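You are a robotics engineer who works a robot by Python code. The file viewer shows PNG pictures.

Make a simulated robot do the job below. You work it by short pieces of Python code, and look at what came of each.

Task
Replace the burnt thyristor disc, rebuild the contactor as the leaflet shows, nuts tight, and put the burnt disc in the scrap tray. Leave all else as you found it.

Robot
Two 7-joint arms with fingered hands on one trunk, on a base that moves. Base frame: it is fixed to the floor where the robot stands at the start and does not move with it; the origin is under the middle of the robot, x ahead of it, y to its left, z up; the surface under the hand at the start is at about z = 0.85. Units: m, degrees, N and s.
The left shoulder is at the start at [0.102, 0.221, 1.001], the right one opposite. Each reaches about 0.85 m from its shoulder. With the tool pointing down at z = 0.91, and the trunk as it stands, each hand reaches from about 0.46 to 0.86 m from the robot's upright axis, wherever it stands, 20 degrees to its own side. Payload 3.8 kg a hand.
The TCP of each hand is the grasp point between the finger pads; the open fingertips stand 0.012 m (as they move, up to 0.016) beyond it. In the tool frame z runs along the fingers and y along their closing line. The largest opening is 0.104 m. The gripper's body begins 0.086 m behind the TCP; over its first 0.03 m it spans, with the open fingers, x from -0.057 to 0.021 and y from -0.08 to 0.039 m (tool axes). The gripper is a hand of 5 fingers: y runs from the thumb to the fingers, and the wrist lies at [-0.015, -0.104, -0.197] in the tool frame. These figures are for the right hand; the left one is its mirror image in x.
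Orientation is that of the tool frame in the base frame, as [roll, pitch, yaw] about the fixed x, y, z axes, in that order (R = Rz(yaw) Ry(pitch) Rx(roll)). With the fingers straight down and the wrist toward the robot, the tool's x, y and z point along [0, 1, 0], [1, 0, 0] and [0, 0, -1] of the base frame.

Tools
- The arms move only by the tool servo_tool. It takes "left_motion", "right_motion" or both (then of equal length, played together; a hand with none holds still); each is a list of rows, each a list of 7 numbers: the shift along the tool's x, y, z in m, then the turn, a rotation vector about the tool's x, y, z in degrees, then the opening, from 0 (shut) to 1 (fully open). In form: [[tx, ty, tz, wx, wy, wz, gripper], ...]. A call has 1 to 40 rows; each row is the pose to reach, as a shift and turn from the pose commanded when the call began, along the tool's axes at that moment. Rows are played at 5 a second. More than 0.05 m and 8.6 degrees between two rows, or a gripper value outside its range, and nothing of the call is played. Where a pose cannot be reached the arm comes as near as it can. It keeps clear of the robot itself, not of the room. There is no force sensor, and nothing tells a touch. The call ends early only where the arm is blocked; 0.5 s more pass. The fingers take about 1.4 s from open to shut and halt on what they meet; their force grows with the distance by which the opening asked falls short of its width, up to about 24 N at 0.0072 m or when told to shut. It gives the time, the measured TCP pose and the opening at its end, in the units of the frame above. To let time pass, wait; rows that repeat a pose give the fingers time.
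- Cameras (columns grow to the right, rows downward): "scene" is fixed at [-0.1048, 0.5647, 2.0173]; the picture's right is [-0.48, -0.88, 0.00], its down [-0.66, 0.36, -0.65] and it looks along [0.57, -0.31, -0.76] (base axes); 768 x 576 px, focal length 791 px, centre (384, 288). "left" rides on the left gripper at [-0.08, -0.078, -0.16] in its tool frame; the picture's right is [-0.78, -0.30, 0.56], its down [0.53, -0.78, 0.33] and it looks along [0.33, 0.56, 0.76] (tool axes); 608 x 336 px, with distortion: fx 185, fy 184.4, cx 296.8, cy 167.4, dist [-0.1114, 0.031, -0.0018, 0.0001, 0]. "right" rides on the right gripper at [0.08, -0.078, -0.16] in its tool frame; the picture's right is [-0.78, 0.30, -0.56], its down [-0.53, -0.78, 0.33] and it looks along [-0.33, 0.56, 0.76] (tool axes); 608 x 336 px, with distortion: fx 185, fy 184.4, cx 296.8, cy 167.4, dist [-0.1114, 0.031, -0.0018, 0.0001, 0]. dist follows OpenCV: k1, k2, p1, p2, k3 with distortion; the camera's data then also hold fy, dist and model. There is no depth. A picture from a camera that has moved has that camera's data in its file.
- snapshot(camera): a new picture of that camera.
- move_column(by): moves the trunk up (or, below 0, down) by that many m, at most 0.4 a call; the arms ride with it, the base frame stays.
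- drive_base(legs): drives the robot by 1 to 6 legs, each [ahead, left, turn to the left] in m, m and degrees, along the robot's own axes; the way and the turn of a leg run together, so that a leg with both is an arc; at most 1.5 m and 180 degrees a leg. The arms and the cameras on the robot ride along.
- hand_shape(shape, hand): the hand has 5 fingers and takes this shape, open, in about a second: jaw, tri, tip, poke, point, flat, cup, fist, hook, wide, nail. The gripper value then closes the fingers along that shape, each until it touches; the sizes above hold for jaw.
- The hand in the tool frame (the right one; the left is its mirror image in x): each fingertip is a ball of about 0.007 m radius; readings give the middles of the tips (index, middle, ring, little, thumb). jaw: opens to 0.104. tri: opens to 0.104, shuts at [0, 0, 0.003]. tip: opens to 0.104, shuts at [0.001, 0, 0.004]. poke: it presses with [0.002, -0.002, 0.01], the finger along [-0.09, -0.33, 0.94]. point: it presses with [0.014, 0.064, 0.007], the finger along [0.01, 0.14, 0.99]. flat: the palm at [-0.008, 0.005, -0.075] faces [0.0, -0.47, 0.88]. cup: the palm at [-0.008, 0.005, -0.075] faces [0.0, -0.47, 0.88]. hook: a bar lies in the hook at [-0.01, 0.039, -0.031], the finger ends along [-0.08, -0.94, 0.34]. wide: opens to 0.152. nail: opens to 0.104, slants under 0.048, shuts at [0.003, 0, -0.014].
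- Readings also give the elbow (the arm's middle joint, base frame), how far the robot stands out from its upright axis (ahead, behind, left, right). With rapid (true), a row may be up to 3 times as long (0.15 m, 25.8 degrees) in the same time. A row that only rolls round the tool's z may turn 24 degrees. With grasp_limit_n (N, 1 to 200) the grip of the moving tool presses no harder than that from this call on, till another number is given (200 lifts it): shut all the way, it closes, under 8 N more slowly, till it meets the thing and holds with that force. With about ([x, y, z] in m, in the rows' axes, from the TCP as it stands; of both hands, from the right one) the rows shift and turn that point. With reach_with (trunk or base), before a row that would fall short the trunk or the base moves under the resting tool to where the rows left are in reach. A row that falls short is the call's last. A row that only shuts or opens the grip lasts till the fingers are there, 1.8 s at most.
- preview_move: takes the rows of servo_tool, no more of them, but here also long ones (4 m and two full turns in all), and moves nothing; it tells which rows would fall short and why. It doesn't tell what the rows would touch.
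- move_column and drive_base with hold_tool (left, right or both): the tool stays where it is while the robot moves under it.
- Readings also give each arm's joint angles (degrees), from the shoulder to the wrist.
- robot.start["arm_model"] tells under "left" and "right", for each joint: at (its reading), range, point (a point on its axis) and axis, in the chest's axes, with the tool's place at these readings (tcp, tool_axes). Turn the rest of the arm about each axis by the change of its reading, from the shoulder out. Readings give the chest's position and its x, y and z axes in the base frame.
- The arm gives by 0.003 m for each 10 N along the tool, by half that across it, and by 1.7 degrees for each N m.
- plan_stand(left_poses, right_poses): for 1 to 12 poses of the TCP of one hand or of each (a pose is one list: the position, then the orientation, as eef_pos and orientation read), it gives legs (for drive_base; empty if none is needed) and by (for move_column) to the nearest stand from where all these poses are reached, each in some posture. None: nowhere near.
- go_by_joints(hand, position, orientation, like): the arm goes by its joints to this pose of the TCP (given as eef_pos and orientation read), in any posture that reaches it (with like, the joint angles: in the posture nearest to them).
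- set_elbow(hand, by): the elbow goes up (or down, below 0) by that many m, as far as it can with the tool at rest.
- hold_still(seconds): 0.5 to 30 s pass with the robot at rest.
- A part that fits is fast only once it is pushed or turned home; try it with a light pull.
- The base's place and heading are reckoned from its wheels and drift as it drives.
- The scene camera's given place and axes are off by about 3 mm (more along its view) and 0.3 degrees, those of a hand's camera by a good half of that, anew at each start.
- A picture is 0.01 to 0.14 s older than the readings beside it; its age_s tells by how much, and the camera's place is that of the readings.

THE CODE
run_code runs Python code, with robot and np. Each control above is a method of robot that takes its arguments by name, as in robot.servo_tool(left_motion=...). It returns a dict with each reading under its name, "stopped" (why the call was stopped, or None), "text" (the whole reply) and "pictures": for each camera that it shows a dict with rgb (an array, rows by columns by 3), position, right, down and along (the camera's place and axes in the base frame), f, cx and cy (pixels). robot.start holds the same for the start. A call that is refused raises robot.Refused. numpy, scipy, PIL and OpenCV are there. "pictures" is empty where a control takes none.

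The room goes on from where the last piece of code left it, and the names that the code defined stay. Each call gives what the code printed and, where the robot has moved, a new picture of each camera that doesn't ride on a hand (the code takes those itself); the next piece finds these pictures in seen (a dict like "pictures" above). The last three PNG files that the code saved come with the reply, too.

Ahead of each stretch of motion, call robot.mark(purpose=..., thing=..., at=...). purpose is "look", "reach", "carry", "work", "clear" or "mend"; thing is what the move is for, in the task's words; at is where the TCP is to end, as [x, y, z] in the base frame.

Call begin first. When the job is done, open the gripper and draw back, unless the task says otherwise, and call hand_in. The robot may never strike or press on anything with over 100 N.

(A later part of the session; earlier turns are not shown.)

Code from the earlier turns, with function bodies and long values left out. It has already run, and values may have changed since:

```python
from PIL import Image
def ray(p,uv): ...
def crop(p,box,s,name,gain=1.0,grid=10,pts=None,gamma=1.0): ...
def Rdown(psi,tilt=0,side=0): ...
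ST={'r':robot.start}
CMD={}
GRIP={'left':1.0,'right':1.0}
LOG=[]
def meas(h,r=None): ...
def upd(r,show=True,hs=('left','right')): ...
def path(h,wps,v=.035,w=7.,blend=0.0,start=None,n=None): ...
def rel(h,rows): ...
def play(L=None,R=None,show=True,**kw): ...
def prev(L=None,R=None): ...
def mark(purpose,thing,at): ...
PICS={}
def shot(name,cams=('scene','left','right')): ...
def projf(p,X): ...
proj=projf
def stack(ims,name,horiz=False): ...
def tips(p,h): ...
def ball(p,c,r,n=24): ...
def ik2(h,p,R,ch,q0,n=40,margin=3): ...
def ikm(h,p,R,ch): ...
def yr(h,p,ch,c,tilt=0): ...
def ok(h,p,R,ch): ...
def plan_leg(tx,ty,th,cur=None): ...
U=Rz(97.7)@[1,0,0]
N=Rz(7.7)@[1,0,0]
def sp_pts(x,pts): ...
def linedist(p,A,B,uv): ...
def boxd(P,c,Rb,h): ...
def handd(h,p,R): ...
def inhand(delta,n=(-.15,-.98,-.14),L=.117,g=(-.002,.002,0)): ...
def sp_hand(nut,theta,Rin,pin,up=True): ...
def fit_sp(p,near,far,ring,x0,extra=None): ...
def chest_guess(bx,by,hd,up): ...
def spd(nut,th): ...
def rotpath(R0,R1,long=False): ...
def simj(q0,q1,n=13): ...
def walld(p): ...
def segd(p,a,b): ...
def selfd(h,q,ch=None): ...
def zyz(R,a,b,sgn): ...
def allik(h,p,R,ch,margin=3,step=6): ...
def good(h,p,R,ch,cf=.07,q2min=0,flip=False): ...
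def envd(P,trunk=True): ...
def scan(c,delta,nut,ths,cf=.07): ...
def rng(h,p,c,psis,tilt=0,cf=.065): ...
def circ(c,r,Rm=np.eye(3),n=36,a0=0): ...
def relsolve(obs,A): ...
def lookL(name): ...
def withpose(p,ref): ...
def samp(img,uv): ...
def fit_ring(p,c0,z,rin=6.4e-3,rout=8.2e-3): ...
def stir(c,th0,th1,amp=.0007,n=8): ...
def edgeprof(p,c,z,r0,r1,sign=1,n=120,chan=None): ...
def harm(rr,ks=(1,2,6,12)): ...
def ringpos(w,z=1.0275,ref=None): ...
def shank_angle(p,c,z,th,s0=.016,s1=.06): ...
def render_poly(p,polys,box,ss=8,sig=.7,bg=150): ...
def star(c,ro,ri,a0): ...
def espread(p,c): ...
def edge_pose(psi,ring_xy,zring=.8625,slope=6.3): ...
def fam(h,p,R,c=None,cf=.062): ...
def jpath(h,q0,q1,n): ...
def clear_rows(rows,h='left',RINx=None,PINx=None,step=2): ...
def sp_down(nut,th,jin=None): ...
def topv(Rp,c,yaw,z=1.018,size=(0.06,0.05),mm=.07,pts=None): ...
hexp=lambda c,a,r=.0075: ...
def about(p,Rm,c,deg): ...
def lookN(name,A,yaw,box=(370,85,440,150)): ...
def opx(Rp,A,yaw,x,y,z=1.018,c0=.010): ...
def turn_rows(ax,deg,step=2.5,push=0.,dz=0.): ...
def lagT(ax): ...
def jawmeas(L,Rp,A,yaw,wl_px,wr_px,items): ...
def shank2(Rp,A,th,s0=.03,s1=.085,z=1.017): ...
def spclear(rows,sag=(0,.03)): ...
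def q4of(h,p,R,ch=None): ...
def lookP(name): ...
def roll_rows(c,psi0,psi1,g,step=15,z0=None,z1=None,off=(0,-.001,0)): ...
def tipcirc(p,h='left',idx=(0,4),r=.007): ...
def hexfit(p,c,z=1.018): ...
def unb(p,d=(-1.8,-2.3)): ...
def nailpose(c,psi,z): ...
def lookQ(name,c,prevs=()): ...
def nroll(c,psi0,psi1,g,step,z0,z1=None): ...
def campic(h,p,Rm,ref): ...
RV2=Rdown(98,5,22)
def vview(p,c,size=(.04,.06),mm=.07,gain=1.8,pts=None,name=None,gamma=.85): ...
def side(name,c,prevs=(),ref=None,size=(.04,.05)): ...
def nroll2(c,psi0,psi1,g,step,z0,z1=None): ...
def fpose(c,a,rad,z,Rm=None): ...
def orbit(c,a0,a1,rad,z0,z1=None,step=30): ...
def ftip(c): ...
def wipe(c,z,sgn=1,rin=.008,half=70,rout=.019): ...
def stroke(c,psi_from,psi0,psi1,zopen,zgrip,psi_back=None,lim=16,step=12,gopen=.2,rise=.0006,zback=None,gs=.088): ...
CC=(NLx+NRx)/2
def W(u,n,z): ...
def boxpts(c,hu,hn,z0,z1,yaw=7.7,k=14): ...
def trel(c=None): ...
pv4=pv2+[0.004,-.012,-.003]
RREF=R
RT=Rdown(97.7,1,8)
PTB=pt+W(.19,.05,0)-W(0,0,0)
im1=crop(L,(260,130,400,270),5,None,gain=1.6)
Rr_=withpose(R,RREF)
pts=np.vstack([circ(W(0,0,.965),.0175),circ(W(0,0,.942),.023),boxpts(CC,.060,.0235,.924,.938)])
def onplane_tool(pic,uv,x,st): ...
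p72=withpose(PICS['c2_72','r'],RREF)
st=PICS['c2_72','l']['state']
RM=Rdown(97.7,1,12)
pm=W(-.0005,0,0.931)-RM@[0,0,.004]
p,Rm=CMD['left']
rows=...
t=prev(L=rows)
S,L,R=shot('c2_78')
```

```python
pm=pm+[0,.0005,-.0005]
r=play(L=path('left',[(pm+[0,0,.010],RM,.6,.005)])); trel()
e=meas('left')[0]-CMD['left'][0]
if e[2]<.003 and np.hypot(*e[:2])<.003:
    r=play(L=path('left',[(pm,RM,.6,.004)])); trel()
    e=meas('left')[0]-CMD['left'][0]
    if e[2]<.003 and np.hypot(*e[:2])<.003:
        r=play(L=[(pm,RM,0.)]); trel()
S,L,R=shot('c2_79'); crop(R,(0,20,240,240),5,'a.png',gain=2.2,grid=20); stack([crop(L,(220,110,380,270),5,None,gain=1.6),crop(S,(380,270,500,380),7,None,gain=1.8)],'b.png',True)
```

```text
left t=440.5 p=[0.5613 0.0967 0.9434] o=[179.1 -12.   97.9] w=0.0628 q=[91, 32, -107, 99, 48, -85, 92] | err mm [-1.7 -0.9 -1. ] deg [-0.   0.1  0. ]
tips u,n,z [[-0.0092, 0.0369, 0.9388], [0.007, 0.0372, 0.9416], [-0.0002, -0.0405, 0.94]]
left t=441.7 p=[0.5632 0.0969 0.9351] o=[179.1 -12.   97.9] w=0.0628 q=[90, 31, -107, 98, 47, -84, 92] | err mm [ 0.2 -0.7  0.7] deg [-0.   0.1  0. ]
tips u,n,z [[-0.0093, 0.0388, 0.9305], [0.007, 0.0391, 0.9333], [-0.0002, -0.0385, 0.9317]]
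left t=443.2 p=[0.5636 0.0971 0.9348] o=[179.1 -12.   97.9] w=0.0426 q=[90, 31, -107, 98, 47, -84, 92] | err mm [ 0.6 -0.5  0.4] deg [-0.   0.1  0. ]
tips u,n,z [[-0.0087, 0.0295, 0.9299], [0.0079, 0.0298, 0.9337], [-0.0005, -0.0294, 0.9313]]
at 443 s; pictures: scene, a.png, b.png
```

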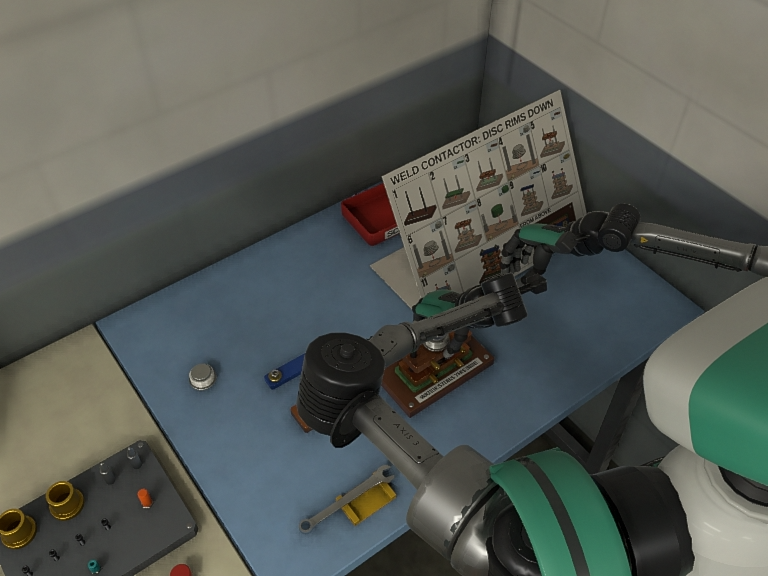

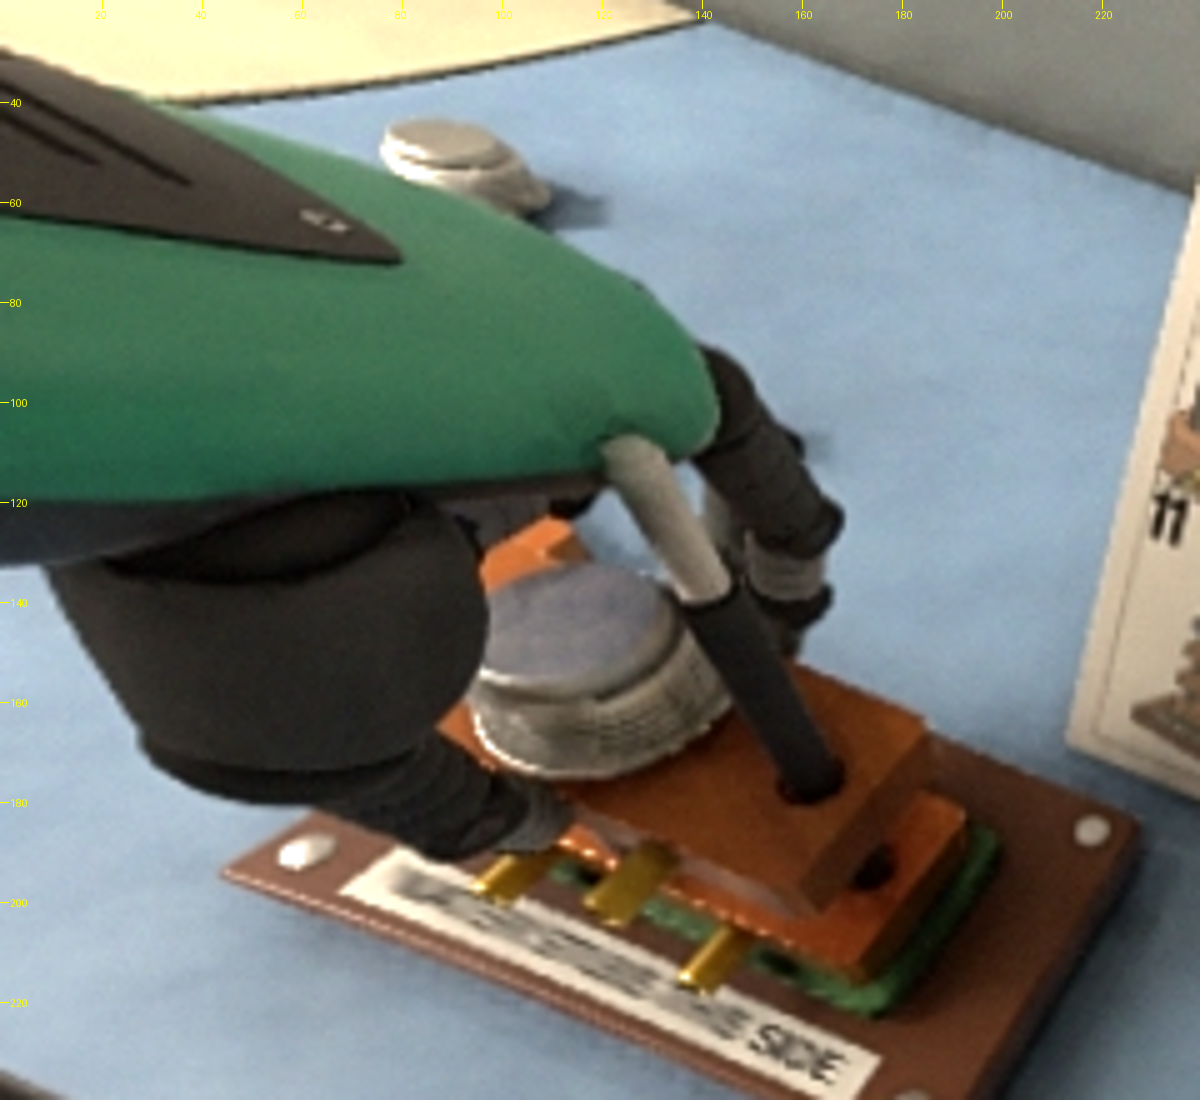

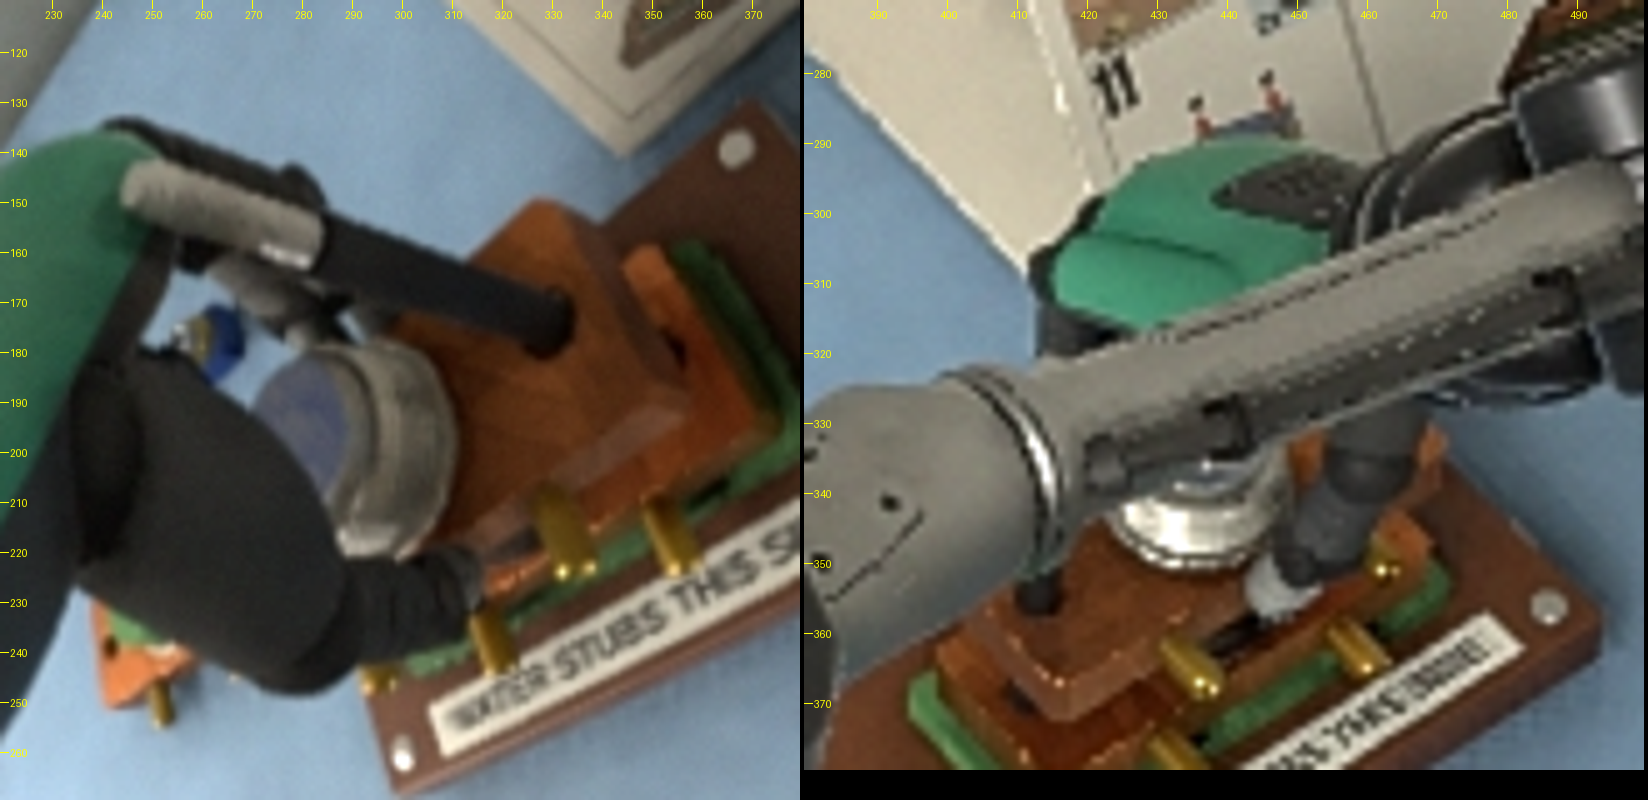

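```python
mark('carry','middle copper block with the good disc',pm+[0,0,.12])
r=play(L=path('left',[(pm+[0,0,.04],RM,0.,.012)])); trel()
S,L,R=shot('c2_80'); stack([crop(PICS['c2_79','l'],(260,130,400,270),5,None,gain=1.6),crop(L,(260,130,400,270),5,None,gain=1.6)],'a.png',True); crop(R,(0,40,240,240),5,'b.png',gain=1.9,grid=20)
```

```text
left t=444.6 p=[0.5628 0.0974 0.9687] o=[179.3 -12.   97.6] w=0.0402 q=[93, 33, -106, 101, 50, -87, 90] | err mm [-0.2 -0.2 -5.7] deg [-0.   0.3 -0.2]
tips u,n,z [[-0.0088, 0.03, 0.9631], [0.008, 0.0298, 0.9672], [-0.0021, -0.0299, 0.9655]]
at 445 s; pictures: scene, a.png, b.png
```

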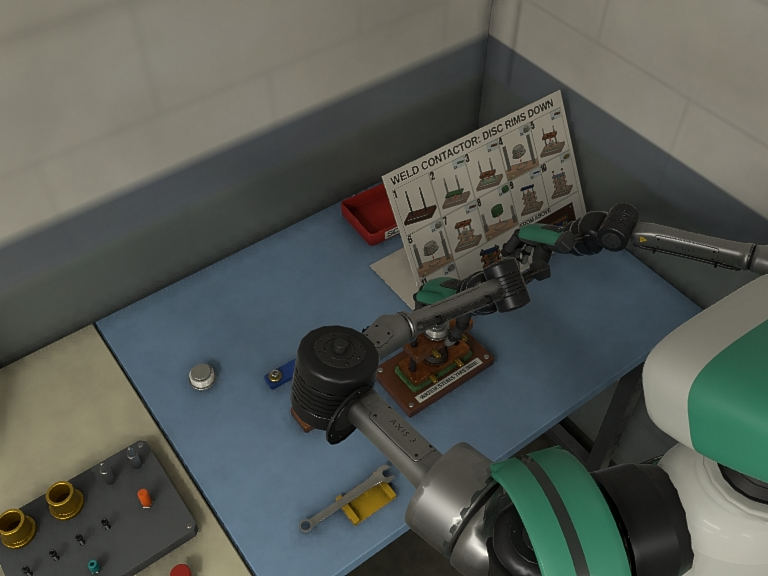

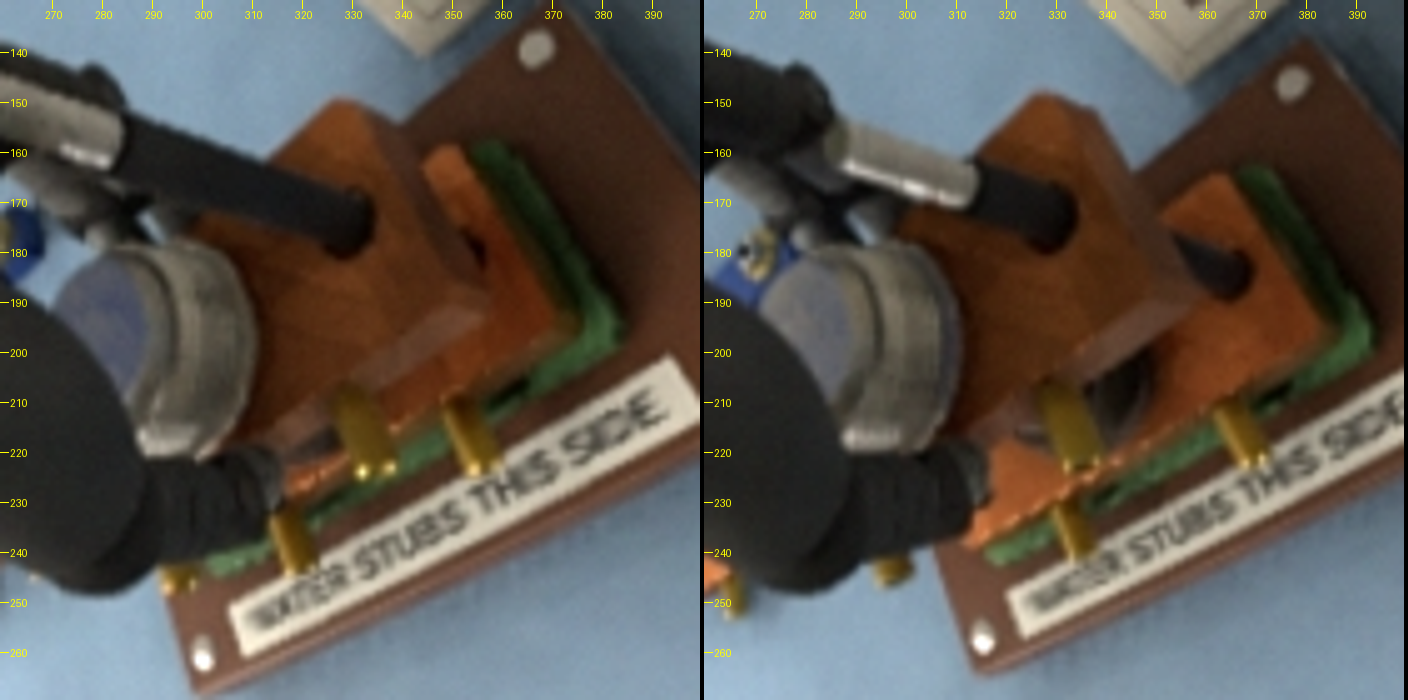

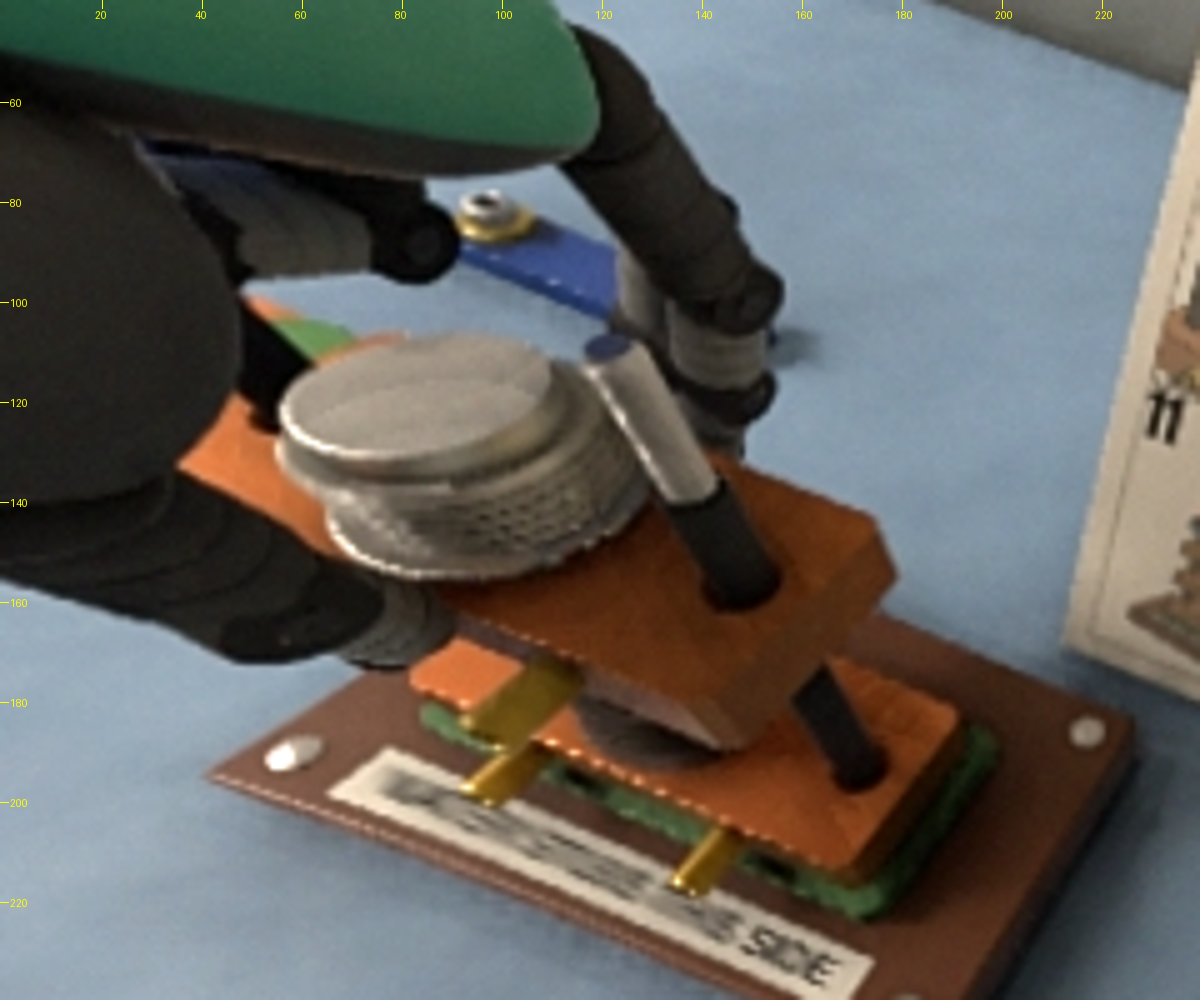

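```python
print(np.linalg.norm(L['position']-R['position']),L['position'],R['position'],RREF['position']); upd(ST['r'],hs=('right',))
PMB=pm+.19*U-.048*N; PMB[2]=0.8625
rows=path('left',[(pm+[0,0,.085],RM,0.,.018),(pm+[0,0,.126],RM,0.,.022),(pm+.06*U-.015*N+[0,0,.128],RM,0.,.035),(pm+.165*U-.045*N+[0,0,.10],RM,0.,.045),(PMB+[0,0,.07],RM,0.,.045),(PMB+[0,0,.016],RM,0.,.025)],blend=.4)
t=prev(L=rows); print(len(rows),t[:100]); print([(round((a-pm)@U*1e3),round((a-pm)@N*1e3),round((a-pm)[2]*1e3)) for a,b,c in rows])
if t.startswith('every'):
    mark('carry','middle copper block with the good disc',PMB)
    r=play(L=rows); trel()
    S,L,R=shot('c2_81'); stack([crop(PICS['c2_80','l'],(260,130,400,270),5,None,gain=1.6),crop(L,(260,130,400,270),5,None,gain=1.6)],'a.png',True); crop(R,(0,40,240,240),5,'b.png',gain=1.7,grid=20)
```

```text
0.06652623542633389 [ 0.4992 -0.0251  1.1082] [ 0.5159 -0.0869  1.1263] [ 0.5153 -0.0872  1.1274]
right t=444.6 p=[ 0.6114 -0.088   0.9547] o=[174.7 -22.2 100. ] w=0.0161 q=[77, 36, -88, 78, -101, 34, -150] | err mm [ 3.1  0.1 -1.5] deg [0.3 0.1 0. ]
15 every row is in reach
left fingertips at the last pose, as now bent (base frame): [[0.52, 0.275, 0.8
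[(0, 0, 48), (0, 0, 65), (0, 0, 82), (0, 0, 102), (2, 0, 122), (27, -7, 127), (60, -15, 127), (98, -26, 118), (137, -37, 107), (167, -45, 88), (178, -47, 47), (188, -48, 7), (190, -48, -21), (190, -48, -44), (190, -48, -56)]
left t=448.1 p=[0.4879 0.2772 0.8747] o=[179.1 -11.8  97.9] w=0.0389 q=[87, 66, -118, 124, 27, -75, 94] | err mm [-2.1 -2.2 -3.8] deg [-0.2  0.1  0. ]
tips u,n,z [[0.1795, -0.0215, 0.8693], [0.1974, -0.0214, 0.8729], [0.1891, -0.079, 0.8713]]
at 448 s; pictures: scene, a.png, b.png
```

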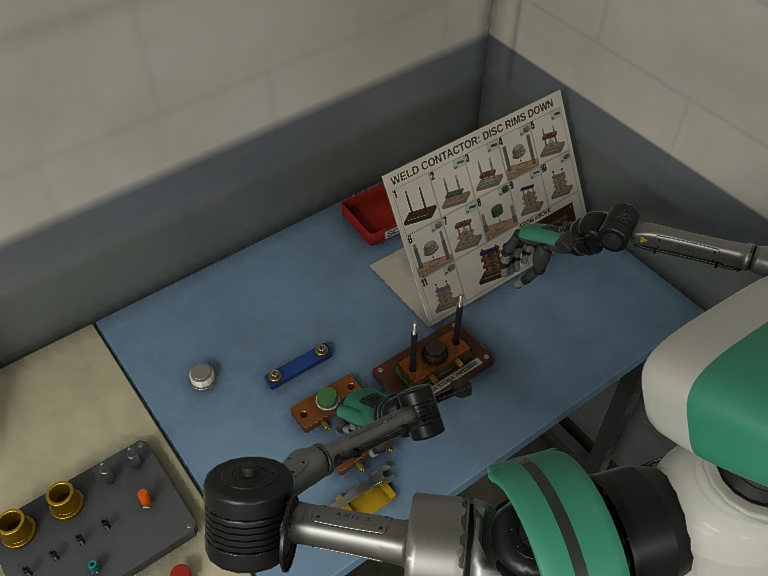

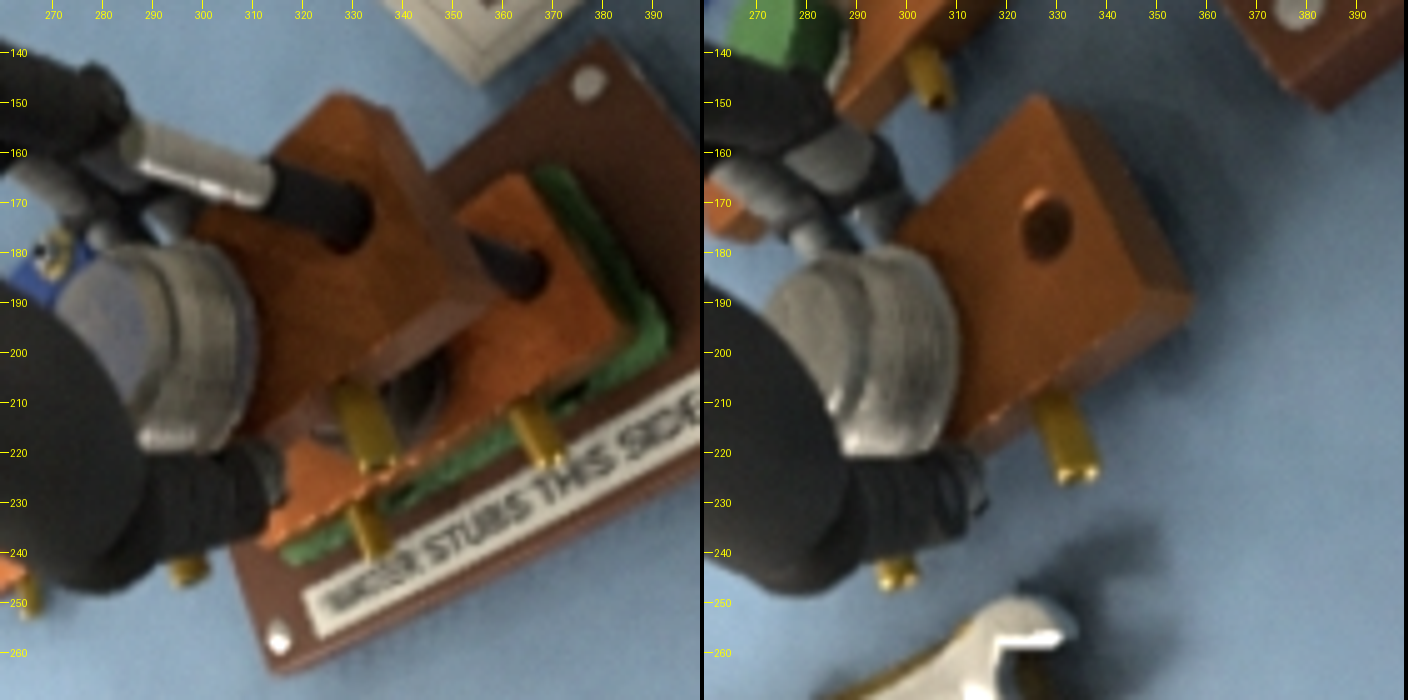

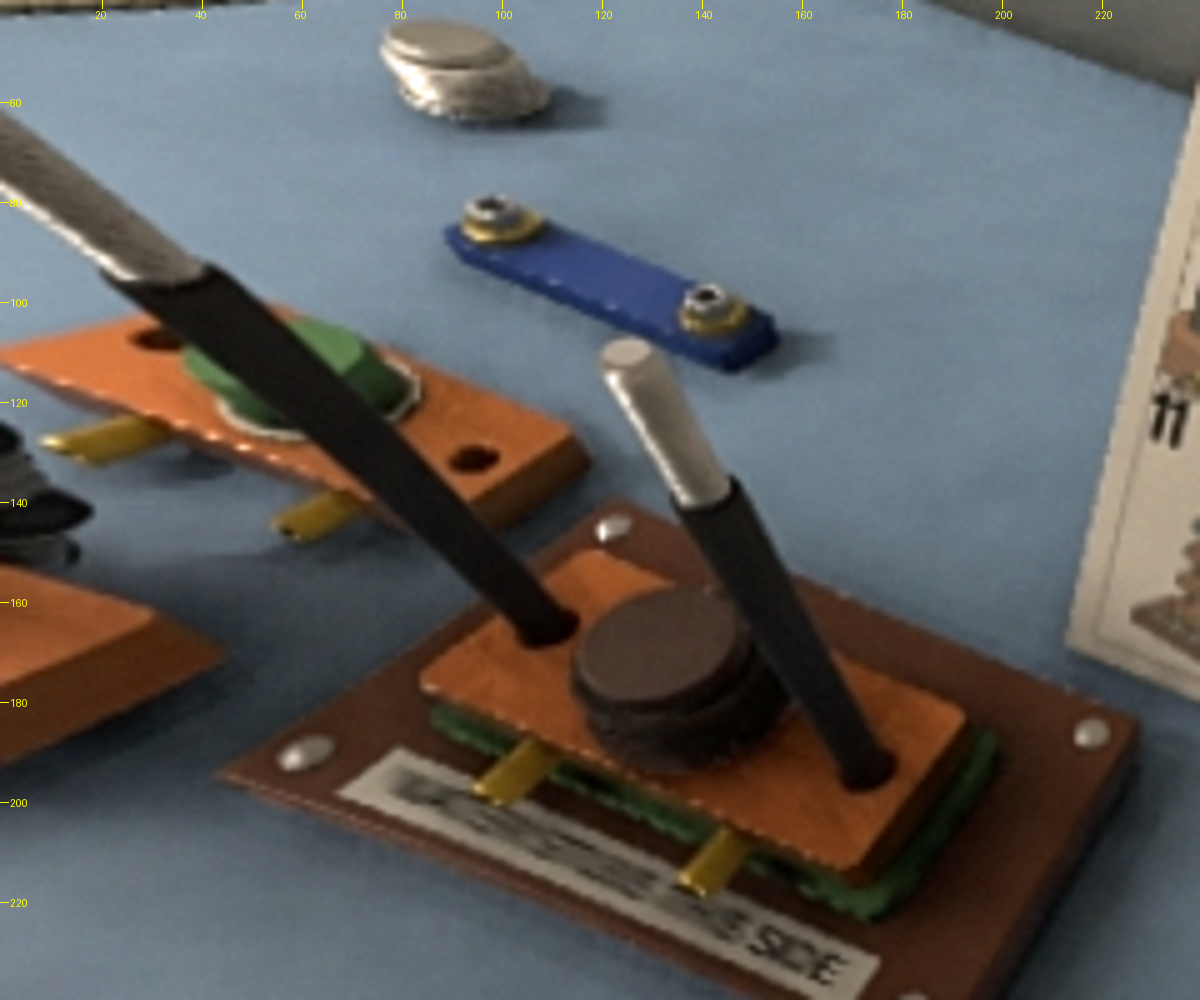

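```python
PMB[2]=0.8625
r=play(L=path('left',[(PMB+[0,0,.005],RM,0.,.006),(PMB,RM,0.,.0025)])); trel()
S,L,R=shot('c2_82'); im1=crop(L,(260,130,400,270),5,None,gain=1.6)
MIDG=(PMB.copy(),RM.copy(),meas('left')[0].copy())
mark('clear','middle copper block with the good disc',PMB+[0,0,.07])
pv5=pv4+[0.003,-.022,0]
rl=[(PMB,RM,.47),(PMB,RM,.57),(PMB+[0,0,.008],RM,.61),(PMB+[0,0,.03],RM,.62),(PMB+[0,0,.06],RM,.62)]
r=play(L=rl); 
S,L,R=shot('c2_83'); stack([im1,crop(L,(260,130,400,270),5,None,gain=1.6)],'a.png',True)
Rr_=withpose(R,RREF)
pts=np.vstack([circ(W(0,0,.923),.017),circ(W(0,0,.9015),.023),circ(W(0,0,.917),.0205),boxpts(CC,.060,.0235,.883,.897)])
crop(R,(80,130,210,230),9,'b.png',gain=2.2,pts=proj(Rr_,pts)); crop(S,(390,310,490,400),10,'c.png',gain=2.2,pts=proj(unb(S,(-.5,-.9)),pts))
for P_,ps in (((0.742,0.463,0.87),97.7),((0.76,0.37,0.87),97.7),((0.77,0.37,0.87),80),((0.75,0.385,0.87),97.7)): print(P_,ps,q4of('left',P_,Rdown(ps,1,11)))
```

```text
left t=449.3 p=[0.4901 0.2784 0.8662] o=[179.  -12.1  97.8] w=0.0392 q=[86, 65, -118, 122, 26, -74, 94] | err mm [ 0.1 -1.   3.7] deg [ 0.1  0.  -0.1]
tips u,n,z [[0.1803, -0.0197, 0.861], [0.1976, -0.0194, 0.8641], [0.1906, -0.0779, 0.8624]]
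left t=451.4 p=[0.4873 0.2782 0.9221] o=[179.1 -12.   97.9] w=0.0644 q=[90, 70, -114, 128, 32, -78, 88] | err mm [-2.7 -1.2 -0.4] deg [-0.   0.1  0. ]
(0.742, 0.463, 0.87) 97.7 46.43764362539397
(0.76, 0.37, 0.87) 97.7 44.730472391967886
(0.77, 0.37, 0.87) 80 40.174501087844035
(0.75, 0.385, 0.87) 97.7 49.569954728302584
at 451 s; pictures: scene, a.png, b.png, c.png
```

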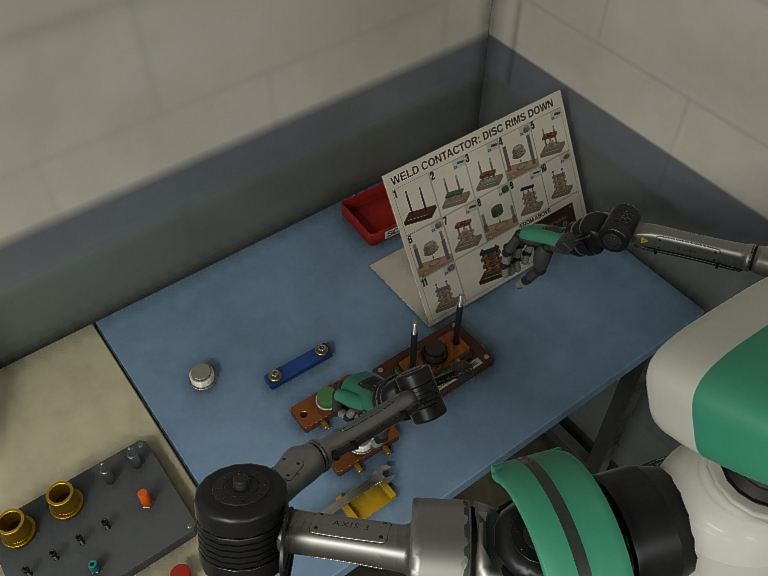

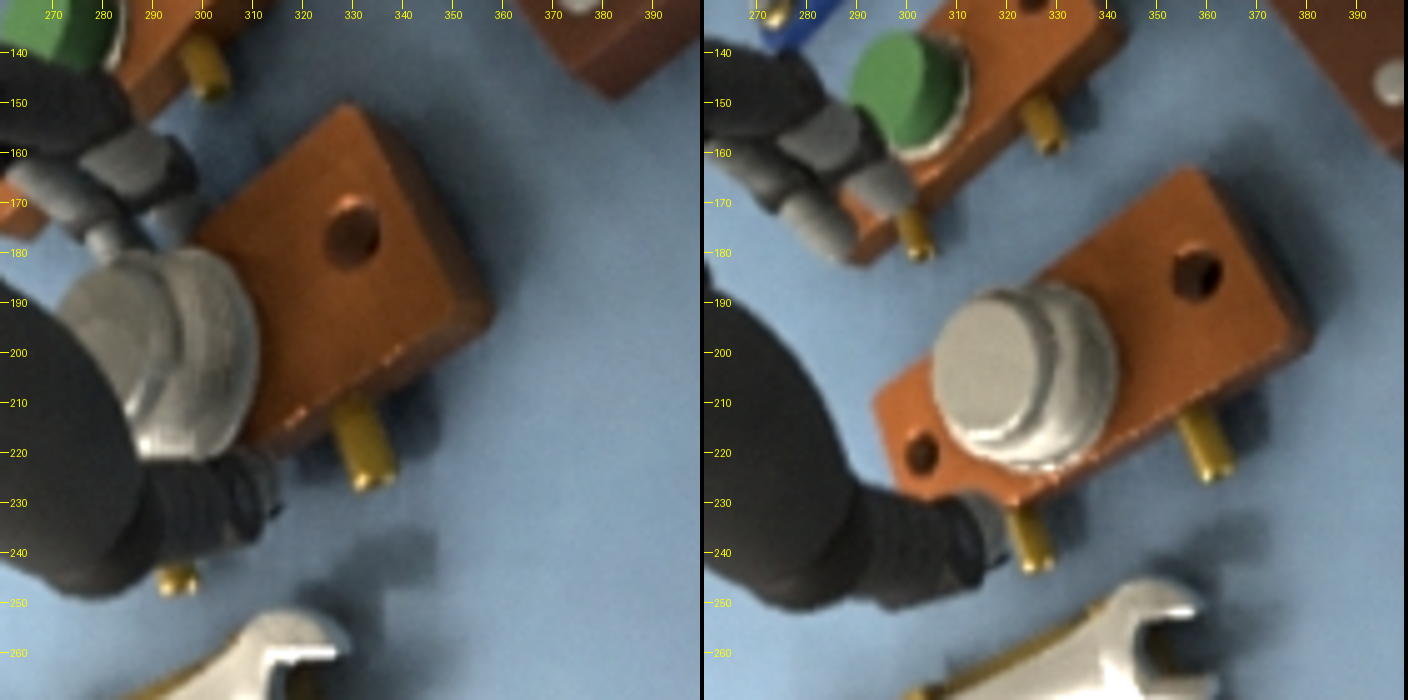

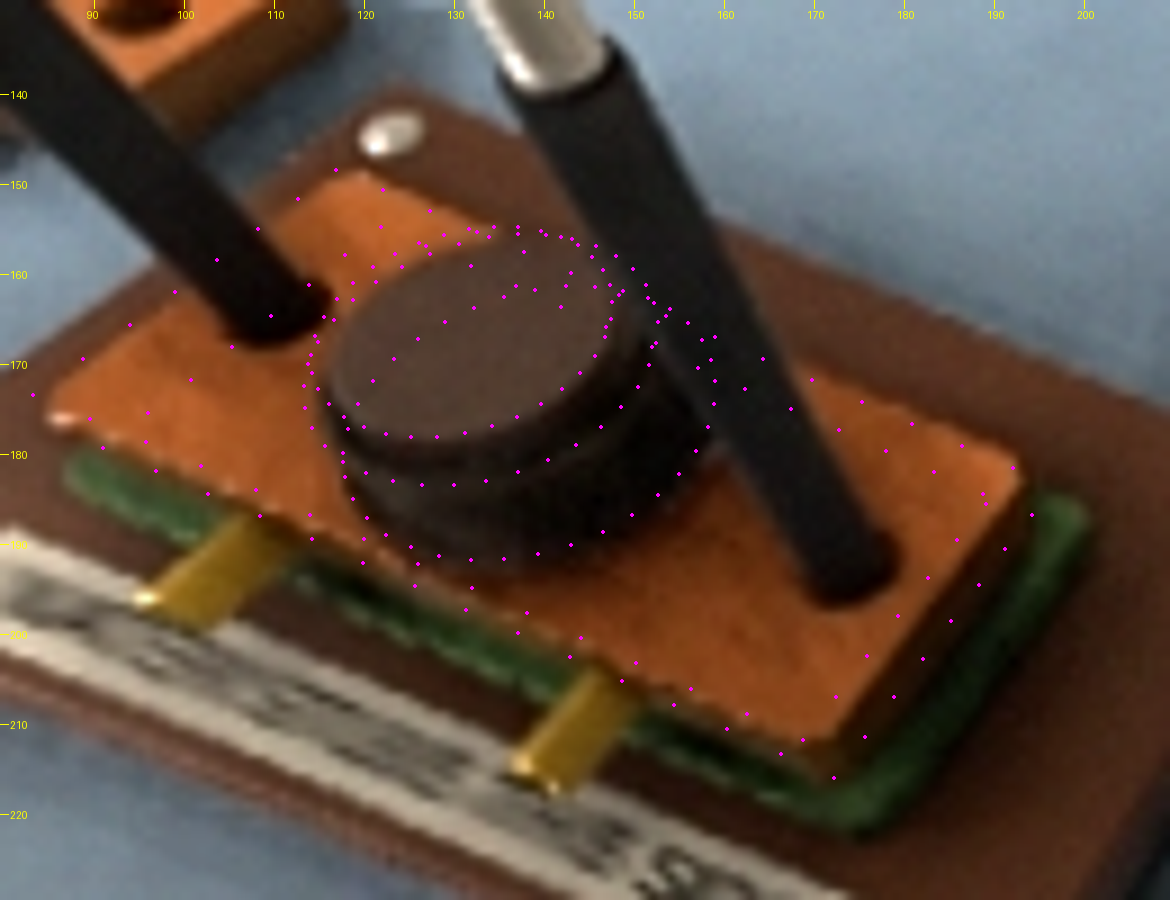

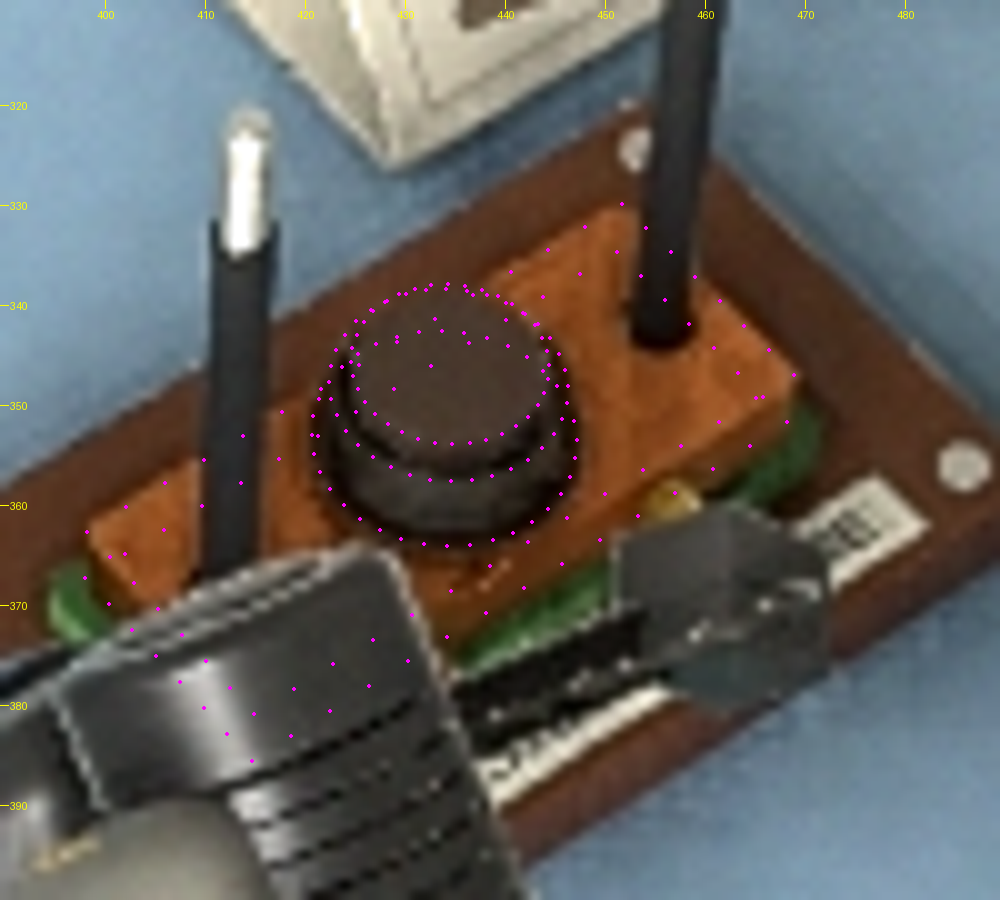

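```python
print(CMD,GRIP)
S,L,R=shot('c3_0')
```

```text
{'left': (array([0.49  , 0.2794, 0.9225]), array([[-0.1347,  0.9908, -0.0109],
       [ 0.9688,  0.134 ,  0.2083],
       [ 0.2079,  0.0175, -0.978 ]])), 'right': (array([ 0.6083, -0.0881,  0.9562]), array([[-0.1614,  0.9865,  0.0279],
       [ 0.9136,  0.1386,  0.3822],
       [ 0.3732,  0.0872, -0.9237]]))} {'left': 0.62, 'right': 0.15}
at 451 s; pictures: none, as the robot has not moved
```

```python
Image.fromarray(S['rgb']).resize((1152,864),Image.BICUBIC).save('a.png')
crop(L,(0,0,608,336),2,'b.png',gain=1.3,grid=50)
crop(R,(0,0,608,336),2,'c.png',gain=1.3,grid=50)
```

```text
at 451 s; pictures: a.png, b.png, c.png
```

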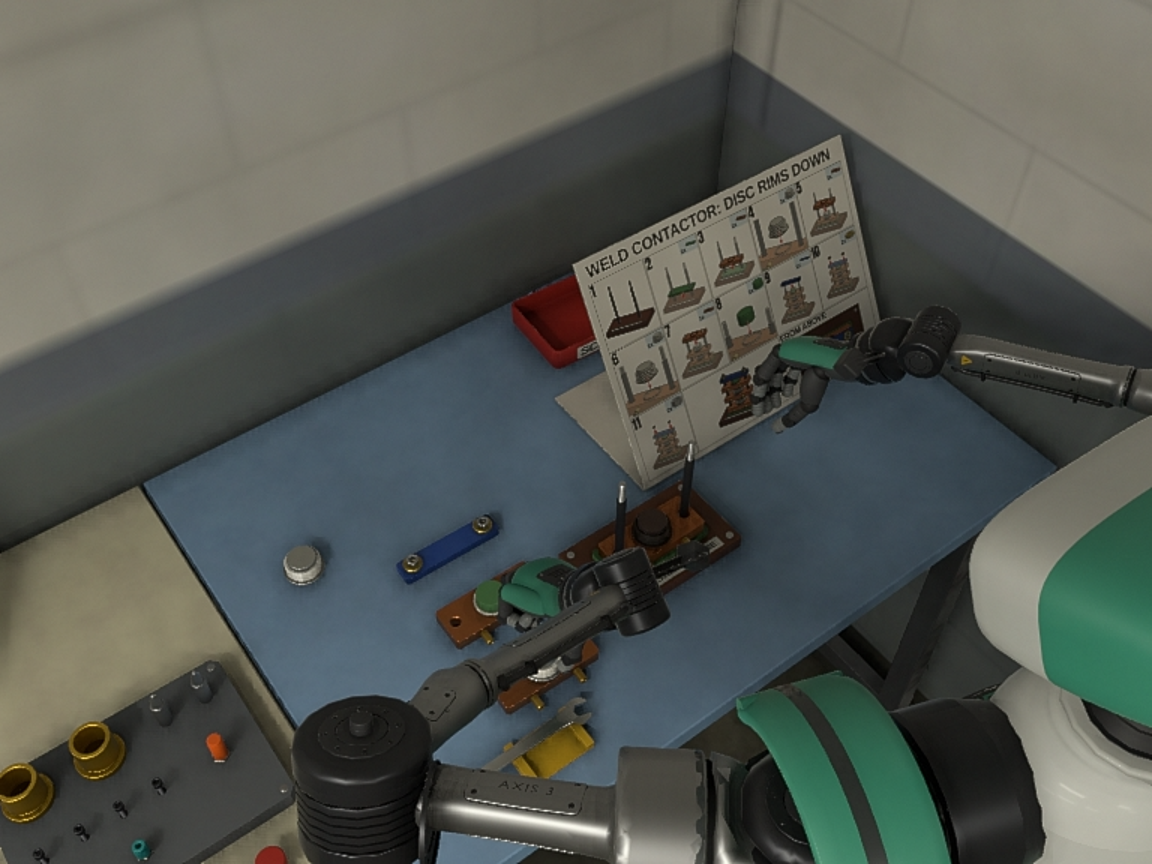

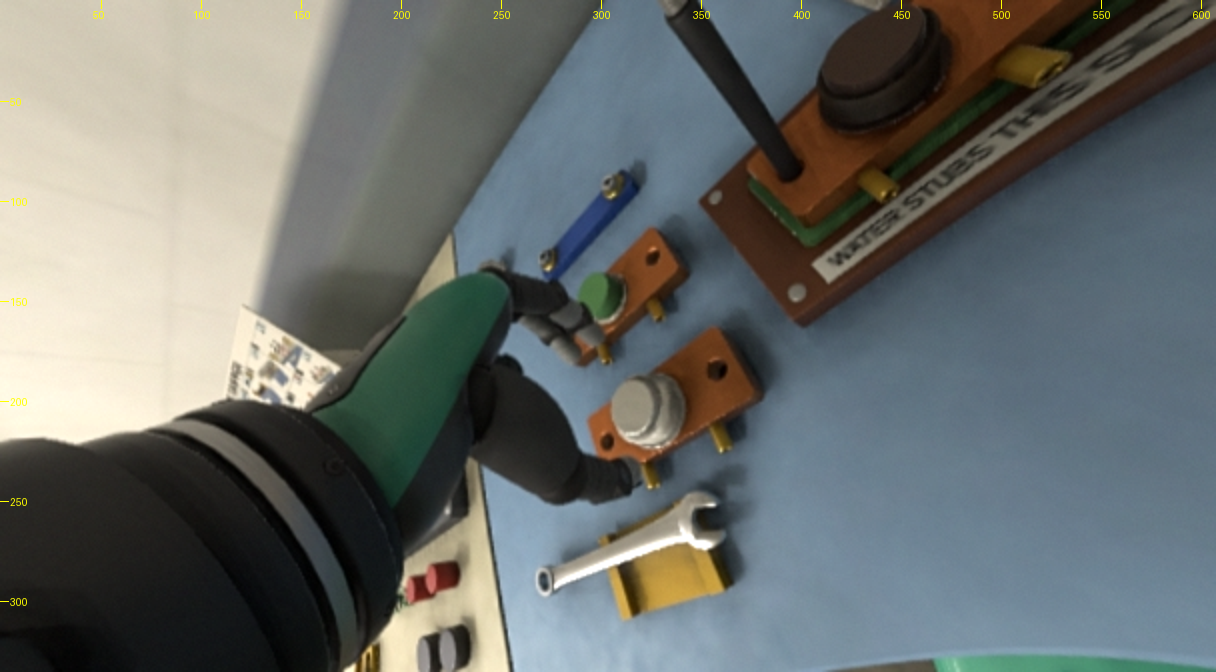

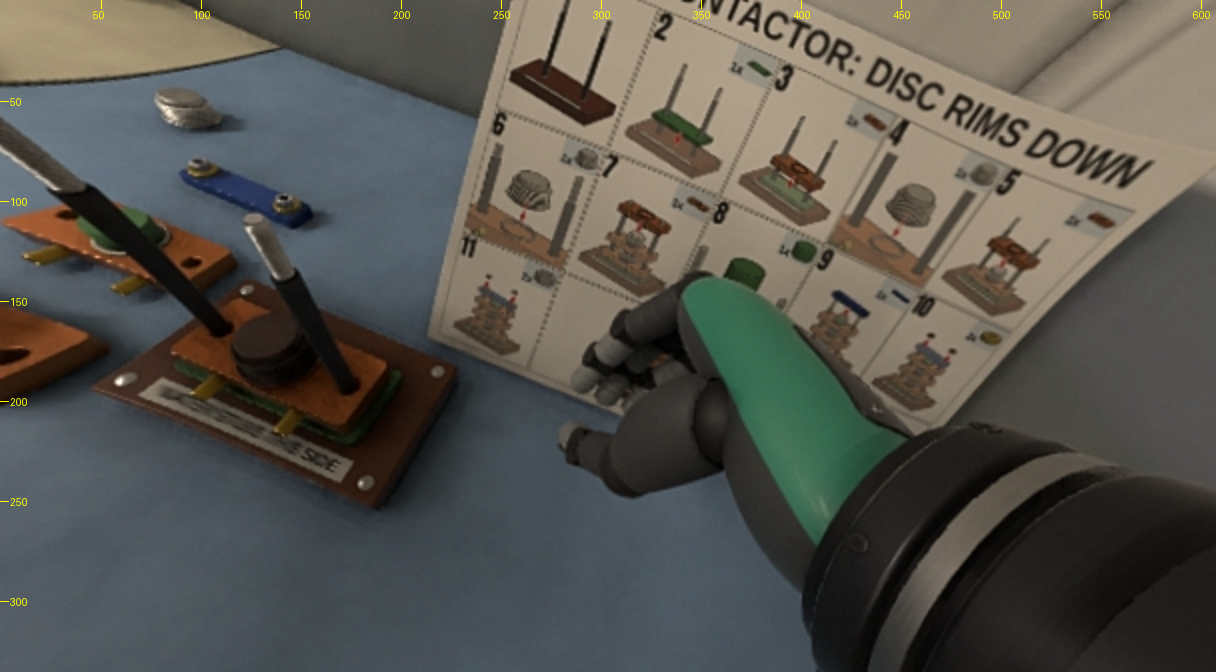

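```python
r=ST['r']; print(np.array(r['left_fingertips']), r['left_gripper_width'])
for x in LOG[-14:]:
    print(x['time_s'],x['left_eef_pos'],x['left_gripper_width'],np.array(x['left_fingertips']).round(4).tolist())
print(pv4,pv5)
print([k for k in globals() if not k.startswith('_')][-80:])
```

```text
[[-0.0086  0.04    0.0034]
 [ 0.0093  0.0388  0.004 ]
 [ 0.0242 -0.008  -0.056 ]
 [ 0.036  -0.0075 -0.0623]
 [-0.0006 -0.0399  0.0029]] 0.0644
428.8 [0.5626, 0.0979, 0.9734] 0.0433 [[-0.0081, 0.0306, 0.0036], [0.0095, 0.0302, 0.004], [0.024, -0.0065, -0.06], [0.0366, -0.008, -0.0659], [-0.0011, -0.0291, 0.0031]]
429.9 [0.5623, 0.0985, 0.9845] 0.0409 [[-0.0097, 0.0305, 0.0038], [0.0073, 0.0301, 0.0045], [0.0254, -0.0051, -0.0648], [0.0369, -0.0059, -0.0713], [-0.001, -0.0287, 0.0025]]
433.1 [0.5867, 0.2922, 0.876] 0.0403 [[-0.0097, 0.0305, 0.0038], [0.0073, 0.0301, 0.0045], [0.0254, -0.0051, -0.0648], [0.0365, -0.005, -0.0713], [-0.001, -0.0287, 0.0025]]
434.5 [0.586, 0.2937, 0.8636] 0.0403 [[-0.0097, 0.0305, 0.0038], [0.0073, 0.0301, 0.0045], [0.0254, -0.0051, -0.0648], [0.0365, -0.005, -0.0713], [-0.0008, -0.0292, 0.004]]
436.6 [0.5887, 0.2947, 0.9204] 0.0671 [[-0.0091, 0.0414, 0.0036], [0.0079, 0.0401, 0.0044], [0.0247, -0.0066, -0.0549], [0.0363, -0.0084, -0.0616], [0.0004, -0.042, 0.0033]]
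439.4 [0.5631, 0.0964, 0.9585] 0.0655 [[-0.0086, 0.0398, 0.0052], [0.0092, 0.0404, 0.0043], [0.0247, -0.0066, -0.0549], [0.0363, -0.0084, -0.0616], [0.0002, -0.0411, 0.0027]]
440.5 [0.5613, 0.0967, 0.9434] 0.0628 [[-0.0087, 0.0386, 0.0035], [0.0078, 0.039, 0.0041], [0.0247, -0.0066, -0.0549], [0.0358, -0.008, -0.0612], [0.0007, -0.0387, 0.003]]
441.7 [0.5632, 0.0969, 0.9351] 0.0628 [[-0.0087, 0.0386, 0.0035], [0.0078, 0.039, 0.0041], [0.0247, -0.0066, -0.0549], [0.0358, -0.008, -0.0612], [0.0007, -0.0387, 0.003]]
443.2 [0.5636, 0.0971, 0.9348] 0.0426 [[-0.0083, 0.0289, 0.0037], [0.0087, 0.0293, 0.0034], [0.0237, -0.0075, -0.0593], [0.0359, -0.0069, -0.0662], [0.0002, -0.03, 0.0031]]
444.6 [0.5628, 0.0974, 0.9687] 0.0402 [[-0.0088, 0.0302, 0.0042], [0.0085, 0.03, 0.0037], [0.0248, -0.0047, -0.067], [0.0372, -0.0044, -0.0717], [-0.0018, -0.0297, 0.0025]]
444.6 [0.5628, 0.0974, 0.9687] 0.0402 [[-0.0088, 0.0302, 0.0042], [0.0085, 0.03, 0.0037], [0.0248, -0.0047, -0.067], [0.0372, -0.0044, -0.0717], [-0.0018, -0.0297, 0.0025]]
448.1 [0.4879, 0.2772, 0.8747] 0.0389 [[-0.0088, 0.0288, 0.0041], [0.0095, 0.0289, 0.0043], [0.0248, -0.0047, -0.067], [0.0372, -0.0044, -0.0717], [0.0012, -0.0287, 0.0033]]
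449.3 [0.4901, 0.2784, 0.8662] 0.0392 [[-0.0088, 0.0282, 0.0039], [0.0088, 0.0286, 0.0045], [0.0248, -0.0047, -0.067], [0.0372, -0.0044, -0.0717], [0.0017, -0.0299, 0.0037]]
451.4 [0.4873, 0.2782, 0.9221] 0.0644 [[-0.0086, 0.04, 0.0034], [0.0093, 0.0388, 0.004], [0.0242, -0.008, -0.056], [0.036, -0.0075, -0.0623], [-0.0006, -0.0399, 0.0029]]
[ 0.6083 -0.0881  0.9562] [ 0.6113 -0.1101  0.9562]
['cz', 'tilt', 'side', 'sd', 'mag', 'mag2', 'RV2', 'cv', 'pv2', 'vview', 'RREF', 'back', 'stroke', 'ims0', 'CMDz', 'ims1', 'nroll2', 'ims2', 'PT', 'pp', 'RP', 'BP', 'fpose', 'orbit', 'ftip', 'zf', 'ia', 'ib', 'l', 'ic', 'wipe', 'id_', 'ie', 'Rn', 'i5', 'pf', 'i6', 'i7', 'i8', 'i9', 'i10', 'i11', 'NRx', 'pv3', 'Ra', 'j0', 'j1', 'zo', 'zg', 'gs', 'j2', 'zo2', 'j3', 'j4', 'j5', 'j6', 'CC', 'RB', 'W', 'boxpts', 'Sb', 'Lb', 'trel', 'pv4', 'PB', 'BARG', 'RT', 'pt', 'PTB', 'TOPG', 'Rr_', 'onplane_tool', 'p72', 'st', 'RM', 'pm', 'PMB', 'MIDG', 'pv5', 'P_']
at 451 s; pictures: none, as the robot has not moved
```

```python
RD=Rdown(97.7,1,11)
def discpose(c,zc,Rm=None):
    Rm=RD if Rm is None else Rm
    return np.array([c[0],c[1],zc])-Rm@np.array([0,0.0007,0.004])
pd=discpose(W(-0.0003,0,0),0.9135); print(pd,pm-RM@np.array([0,0,-.004]))
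p0=CMD['left'][0]
rows=path('left',[(p0+[0.005,-0.01,0.07],RD,.56),(np.array([*(p0[:2]*.55+pd[:2]*.45),1.065]),RD,.56),(np.array([*pd[:2],1.07]),RD,.56),(np.array([*pd[:2],1.02]),RD,.56,.03),(np.array([*pd[:2],0.95]),RD,.56,.02)],v=.04,blend=.6)
for x in rows: print(x[0].round(4),round(q4of('left',x[0],x[1])))
rr=path('right',[(pv5,RV2,.15)],v=.01)
print(prev(L=rows,R=rr))
```

```text
[0.5623 0.0972 0.9174] [0.563  0.0984 0.9305]
[0.4913 0.2767 0.9412] 129
[0.4943 0.2705 0.978 ] 131
[0.5011 0.2533 1.0086] 130
[0.511  0.2276 1.0346] 127
[0.5212 0.2009 1.0579] 123
[0.534  0.1685 1.0664] 118
[0.5479 0.1334 1.0682] 111
[0.5595 0.1042 1.0649] 105
[0.5623 0.0972 1.0425] 103
[0.5623 0.0972 1.017 ] 103
[0.5623 0.0972 0.9972] 102
[0.5623 0.0972 0.9783] 101
[0.5623 0.0972 0.9594] 100
[0.5623 0.0972 0.95  ] 100
every row is in reach
left fingertips at the last pose, as now bent (base frame): [[0.602, 0.094, 0.945], [0.599, 0.111, 0.948], [0.552, 0.109, 1.01], [0.549, 0.119, 1.018], [0.522, 0.092, 0.946]]
right fingertips at the last pose, as now bent (base frame): [[0.625, -0.1, 0.957], [0.628, -0.115, 0.95], [0.632, -0.131, 0.948], [0.635, -0.149, 0.954], [0.596, -0.11, 0.953]]
at 451 s; pictures: scene
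```

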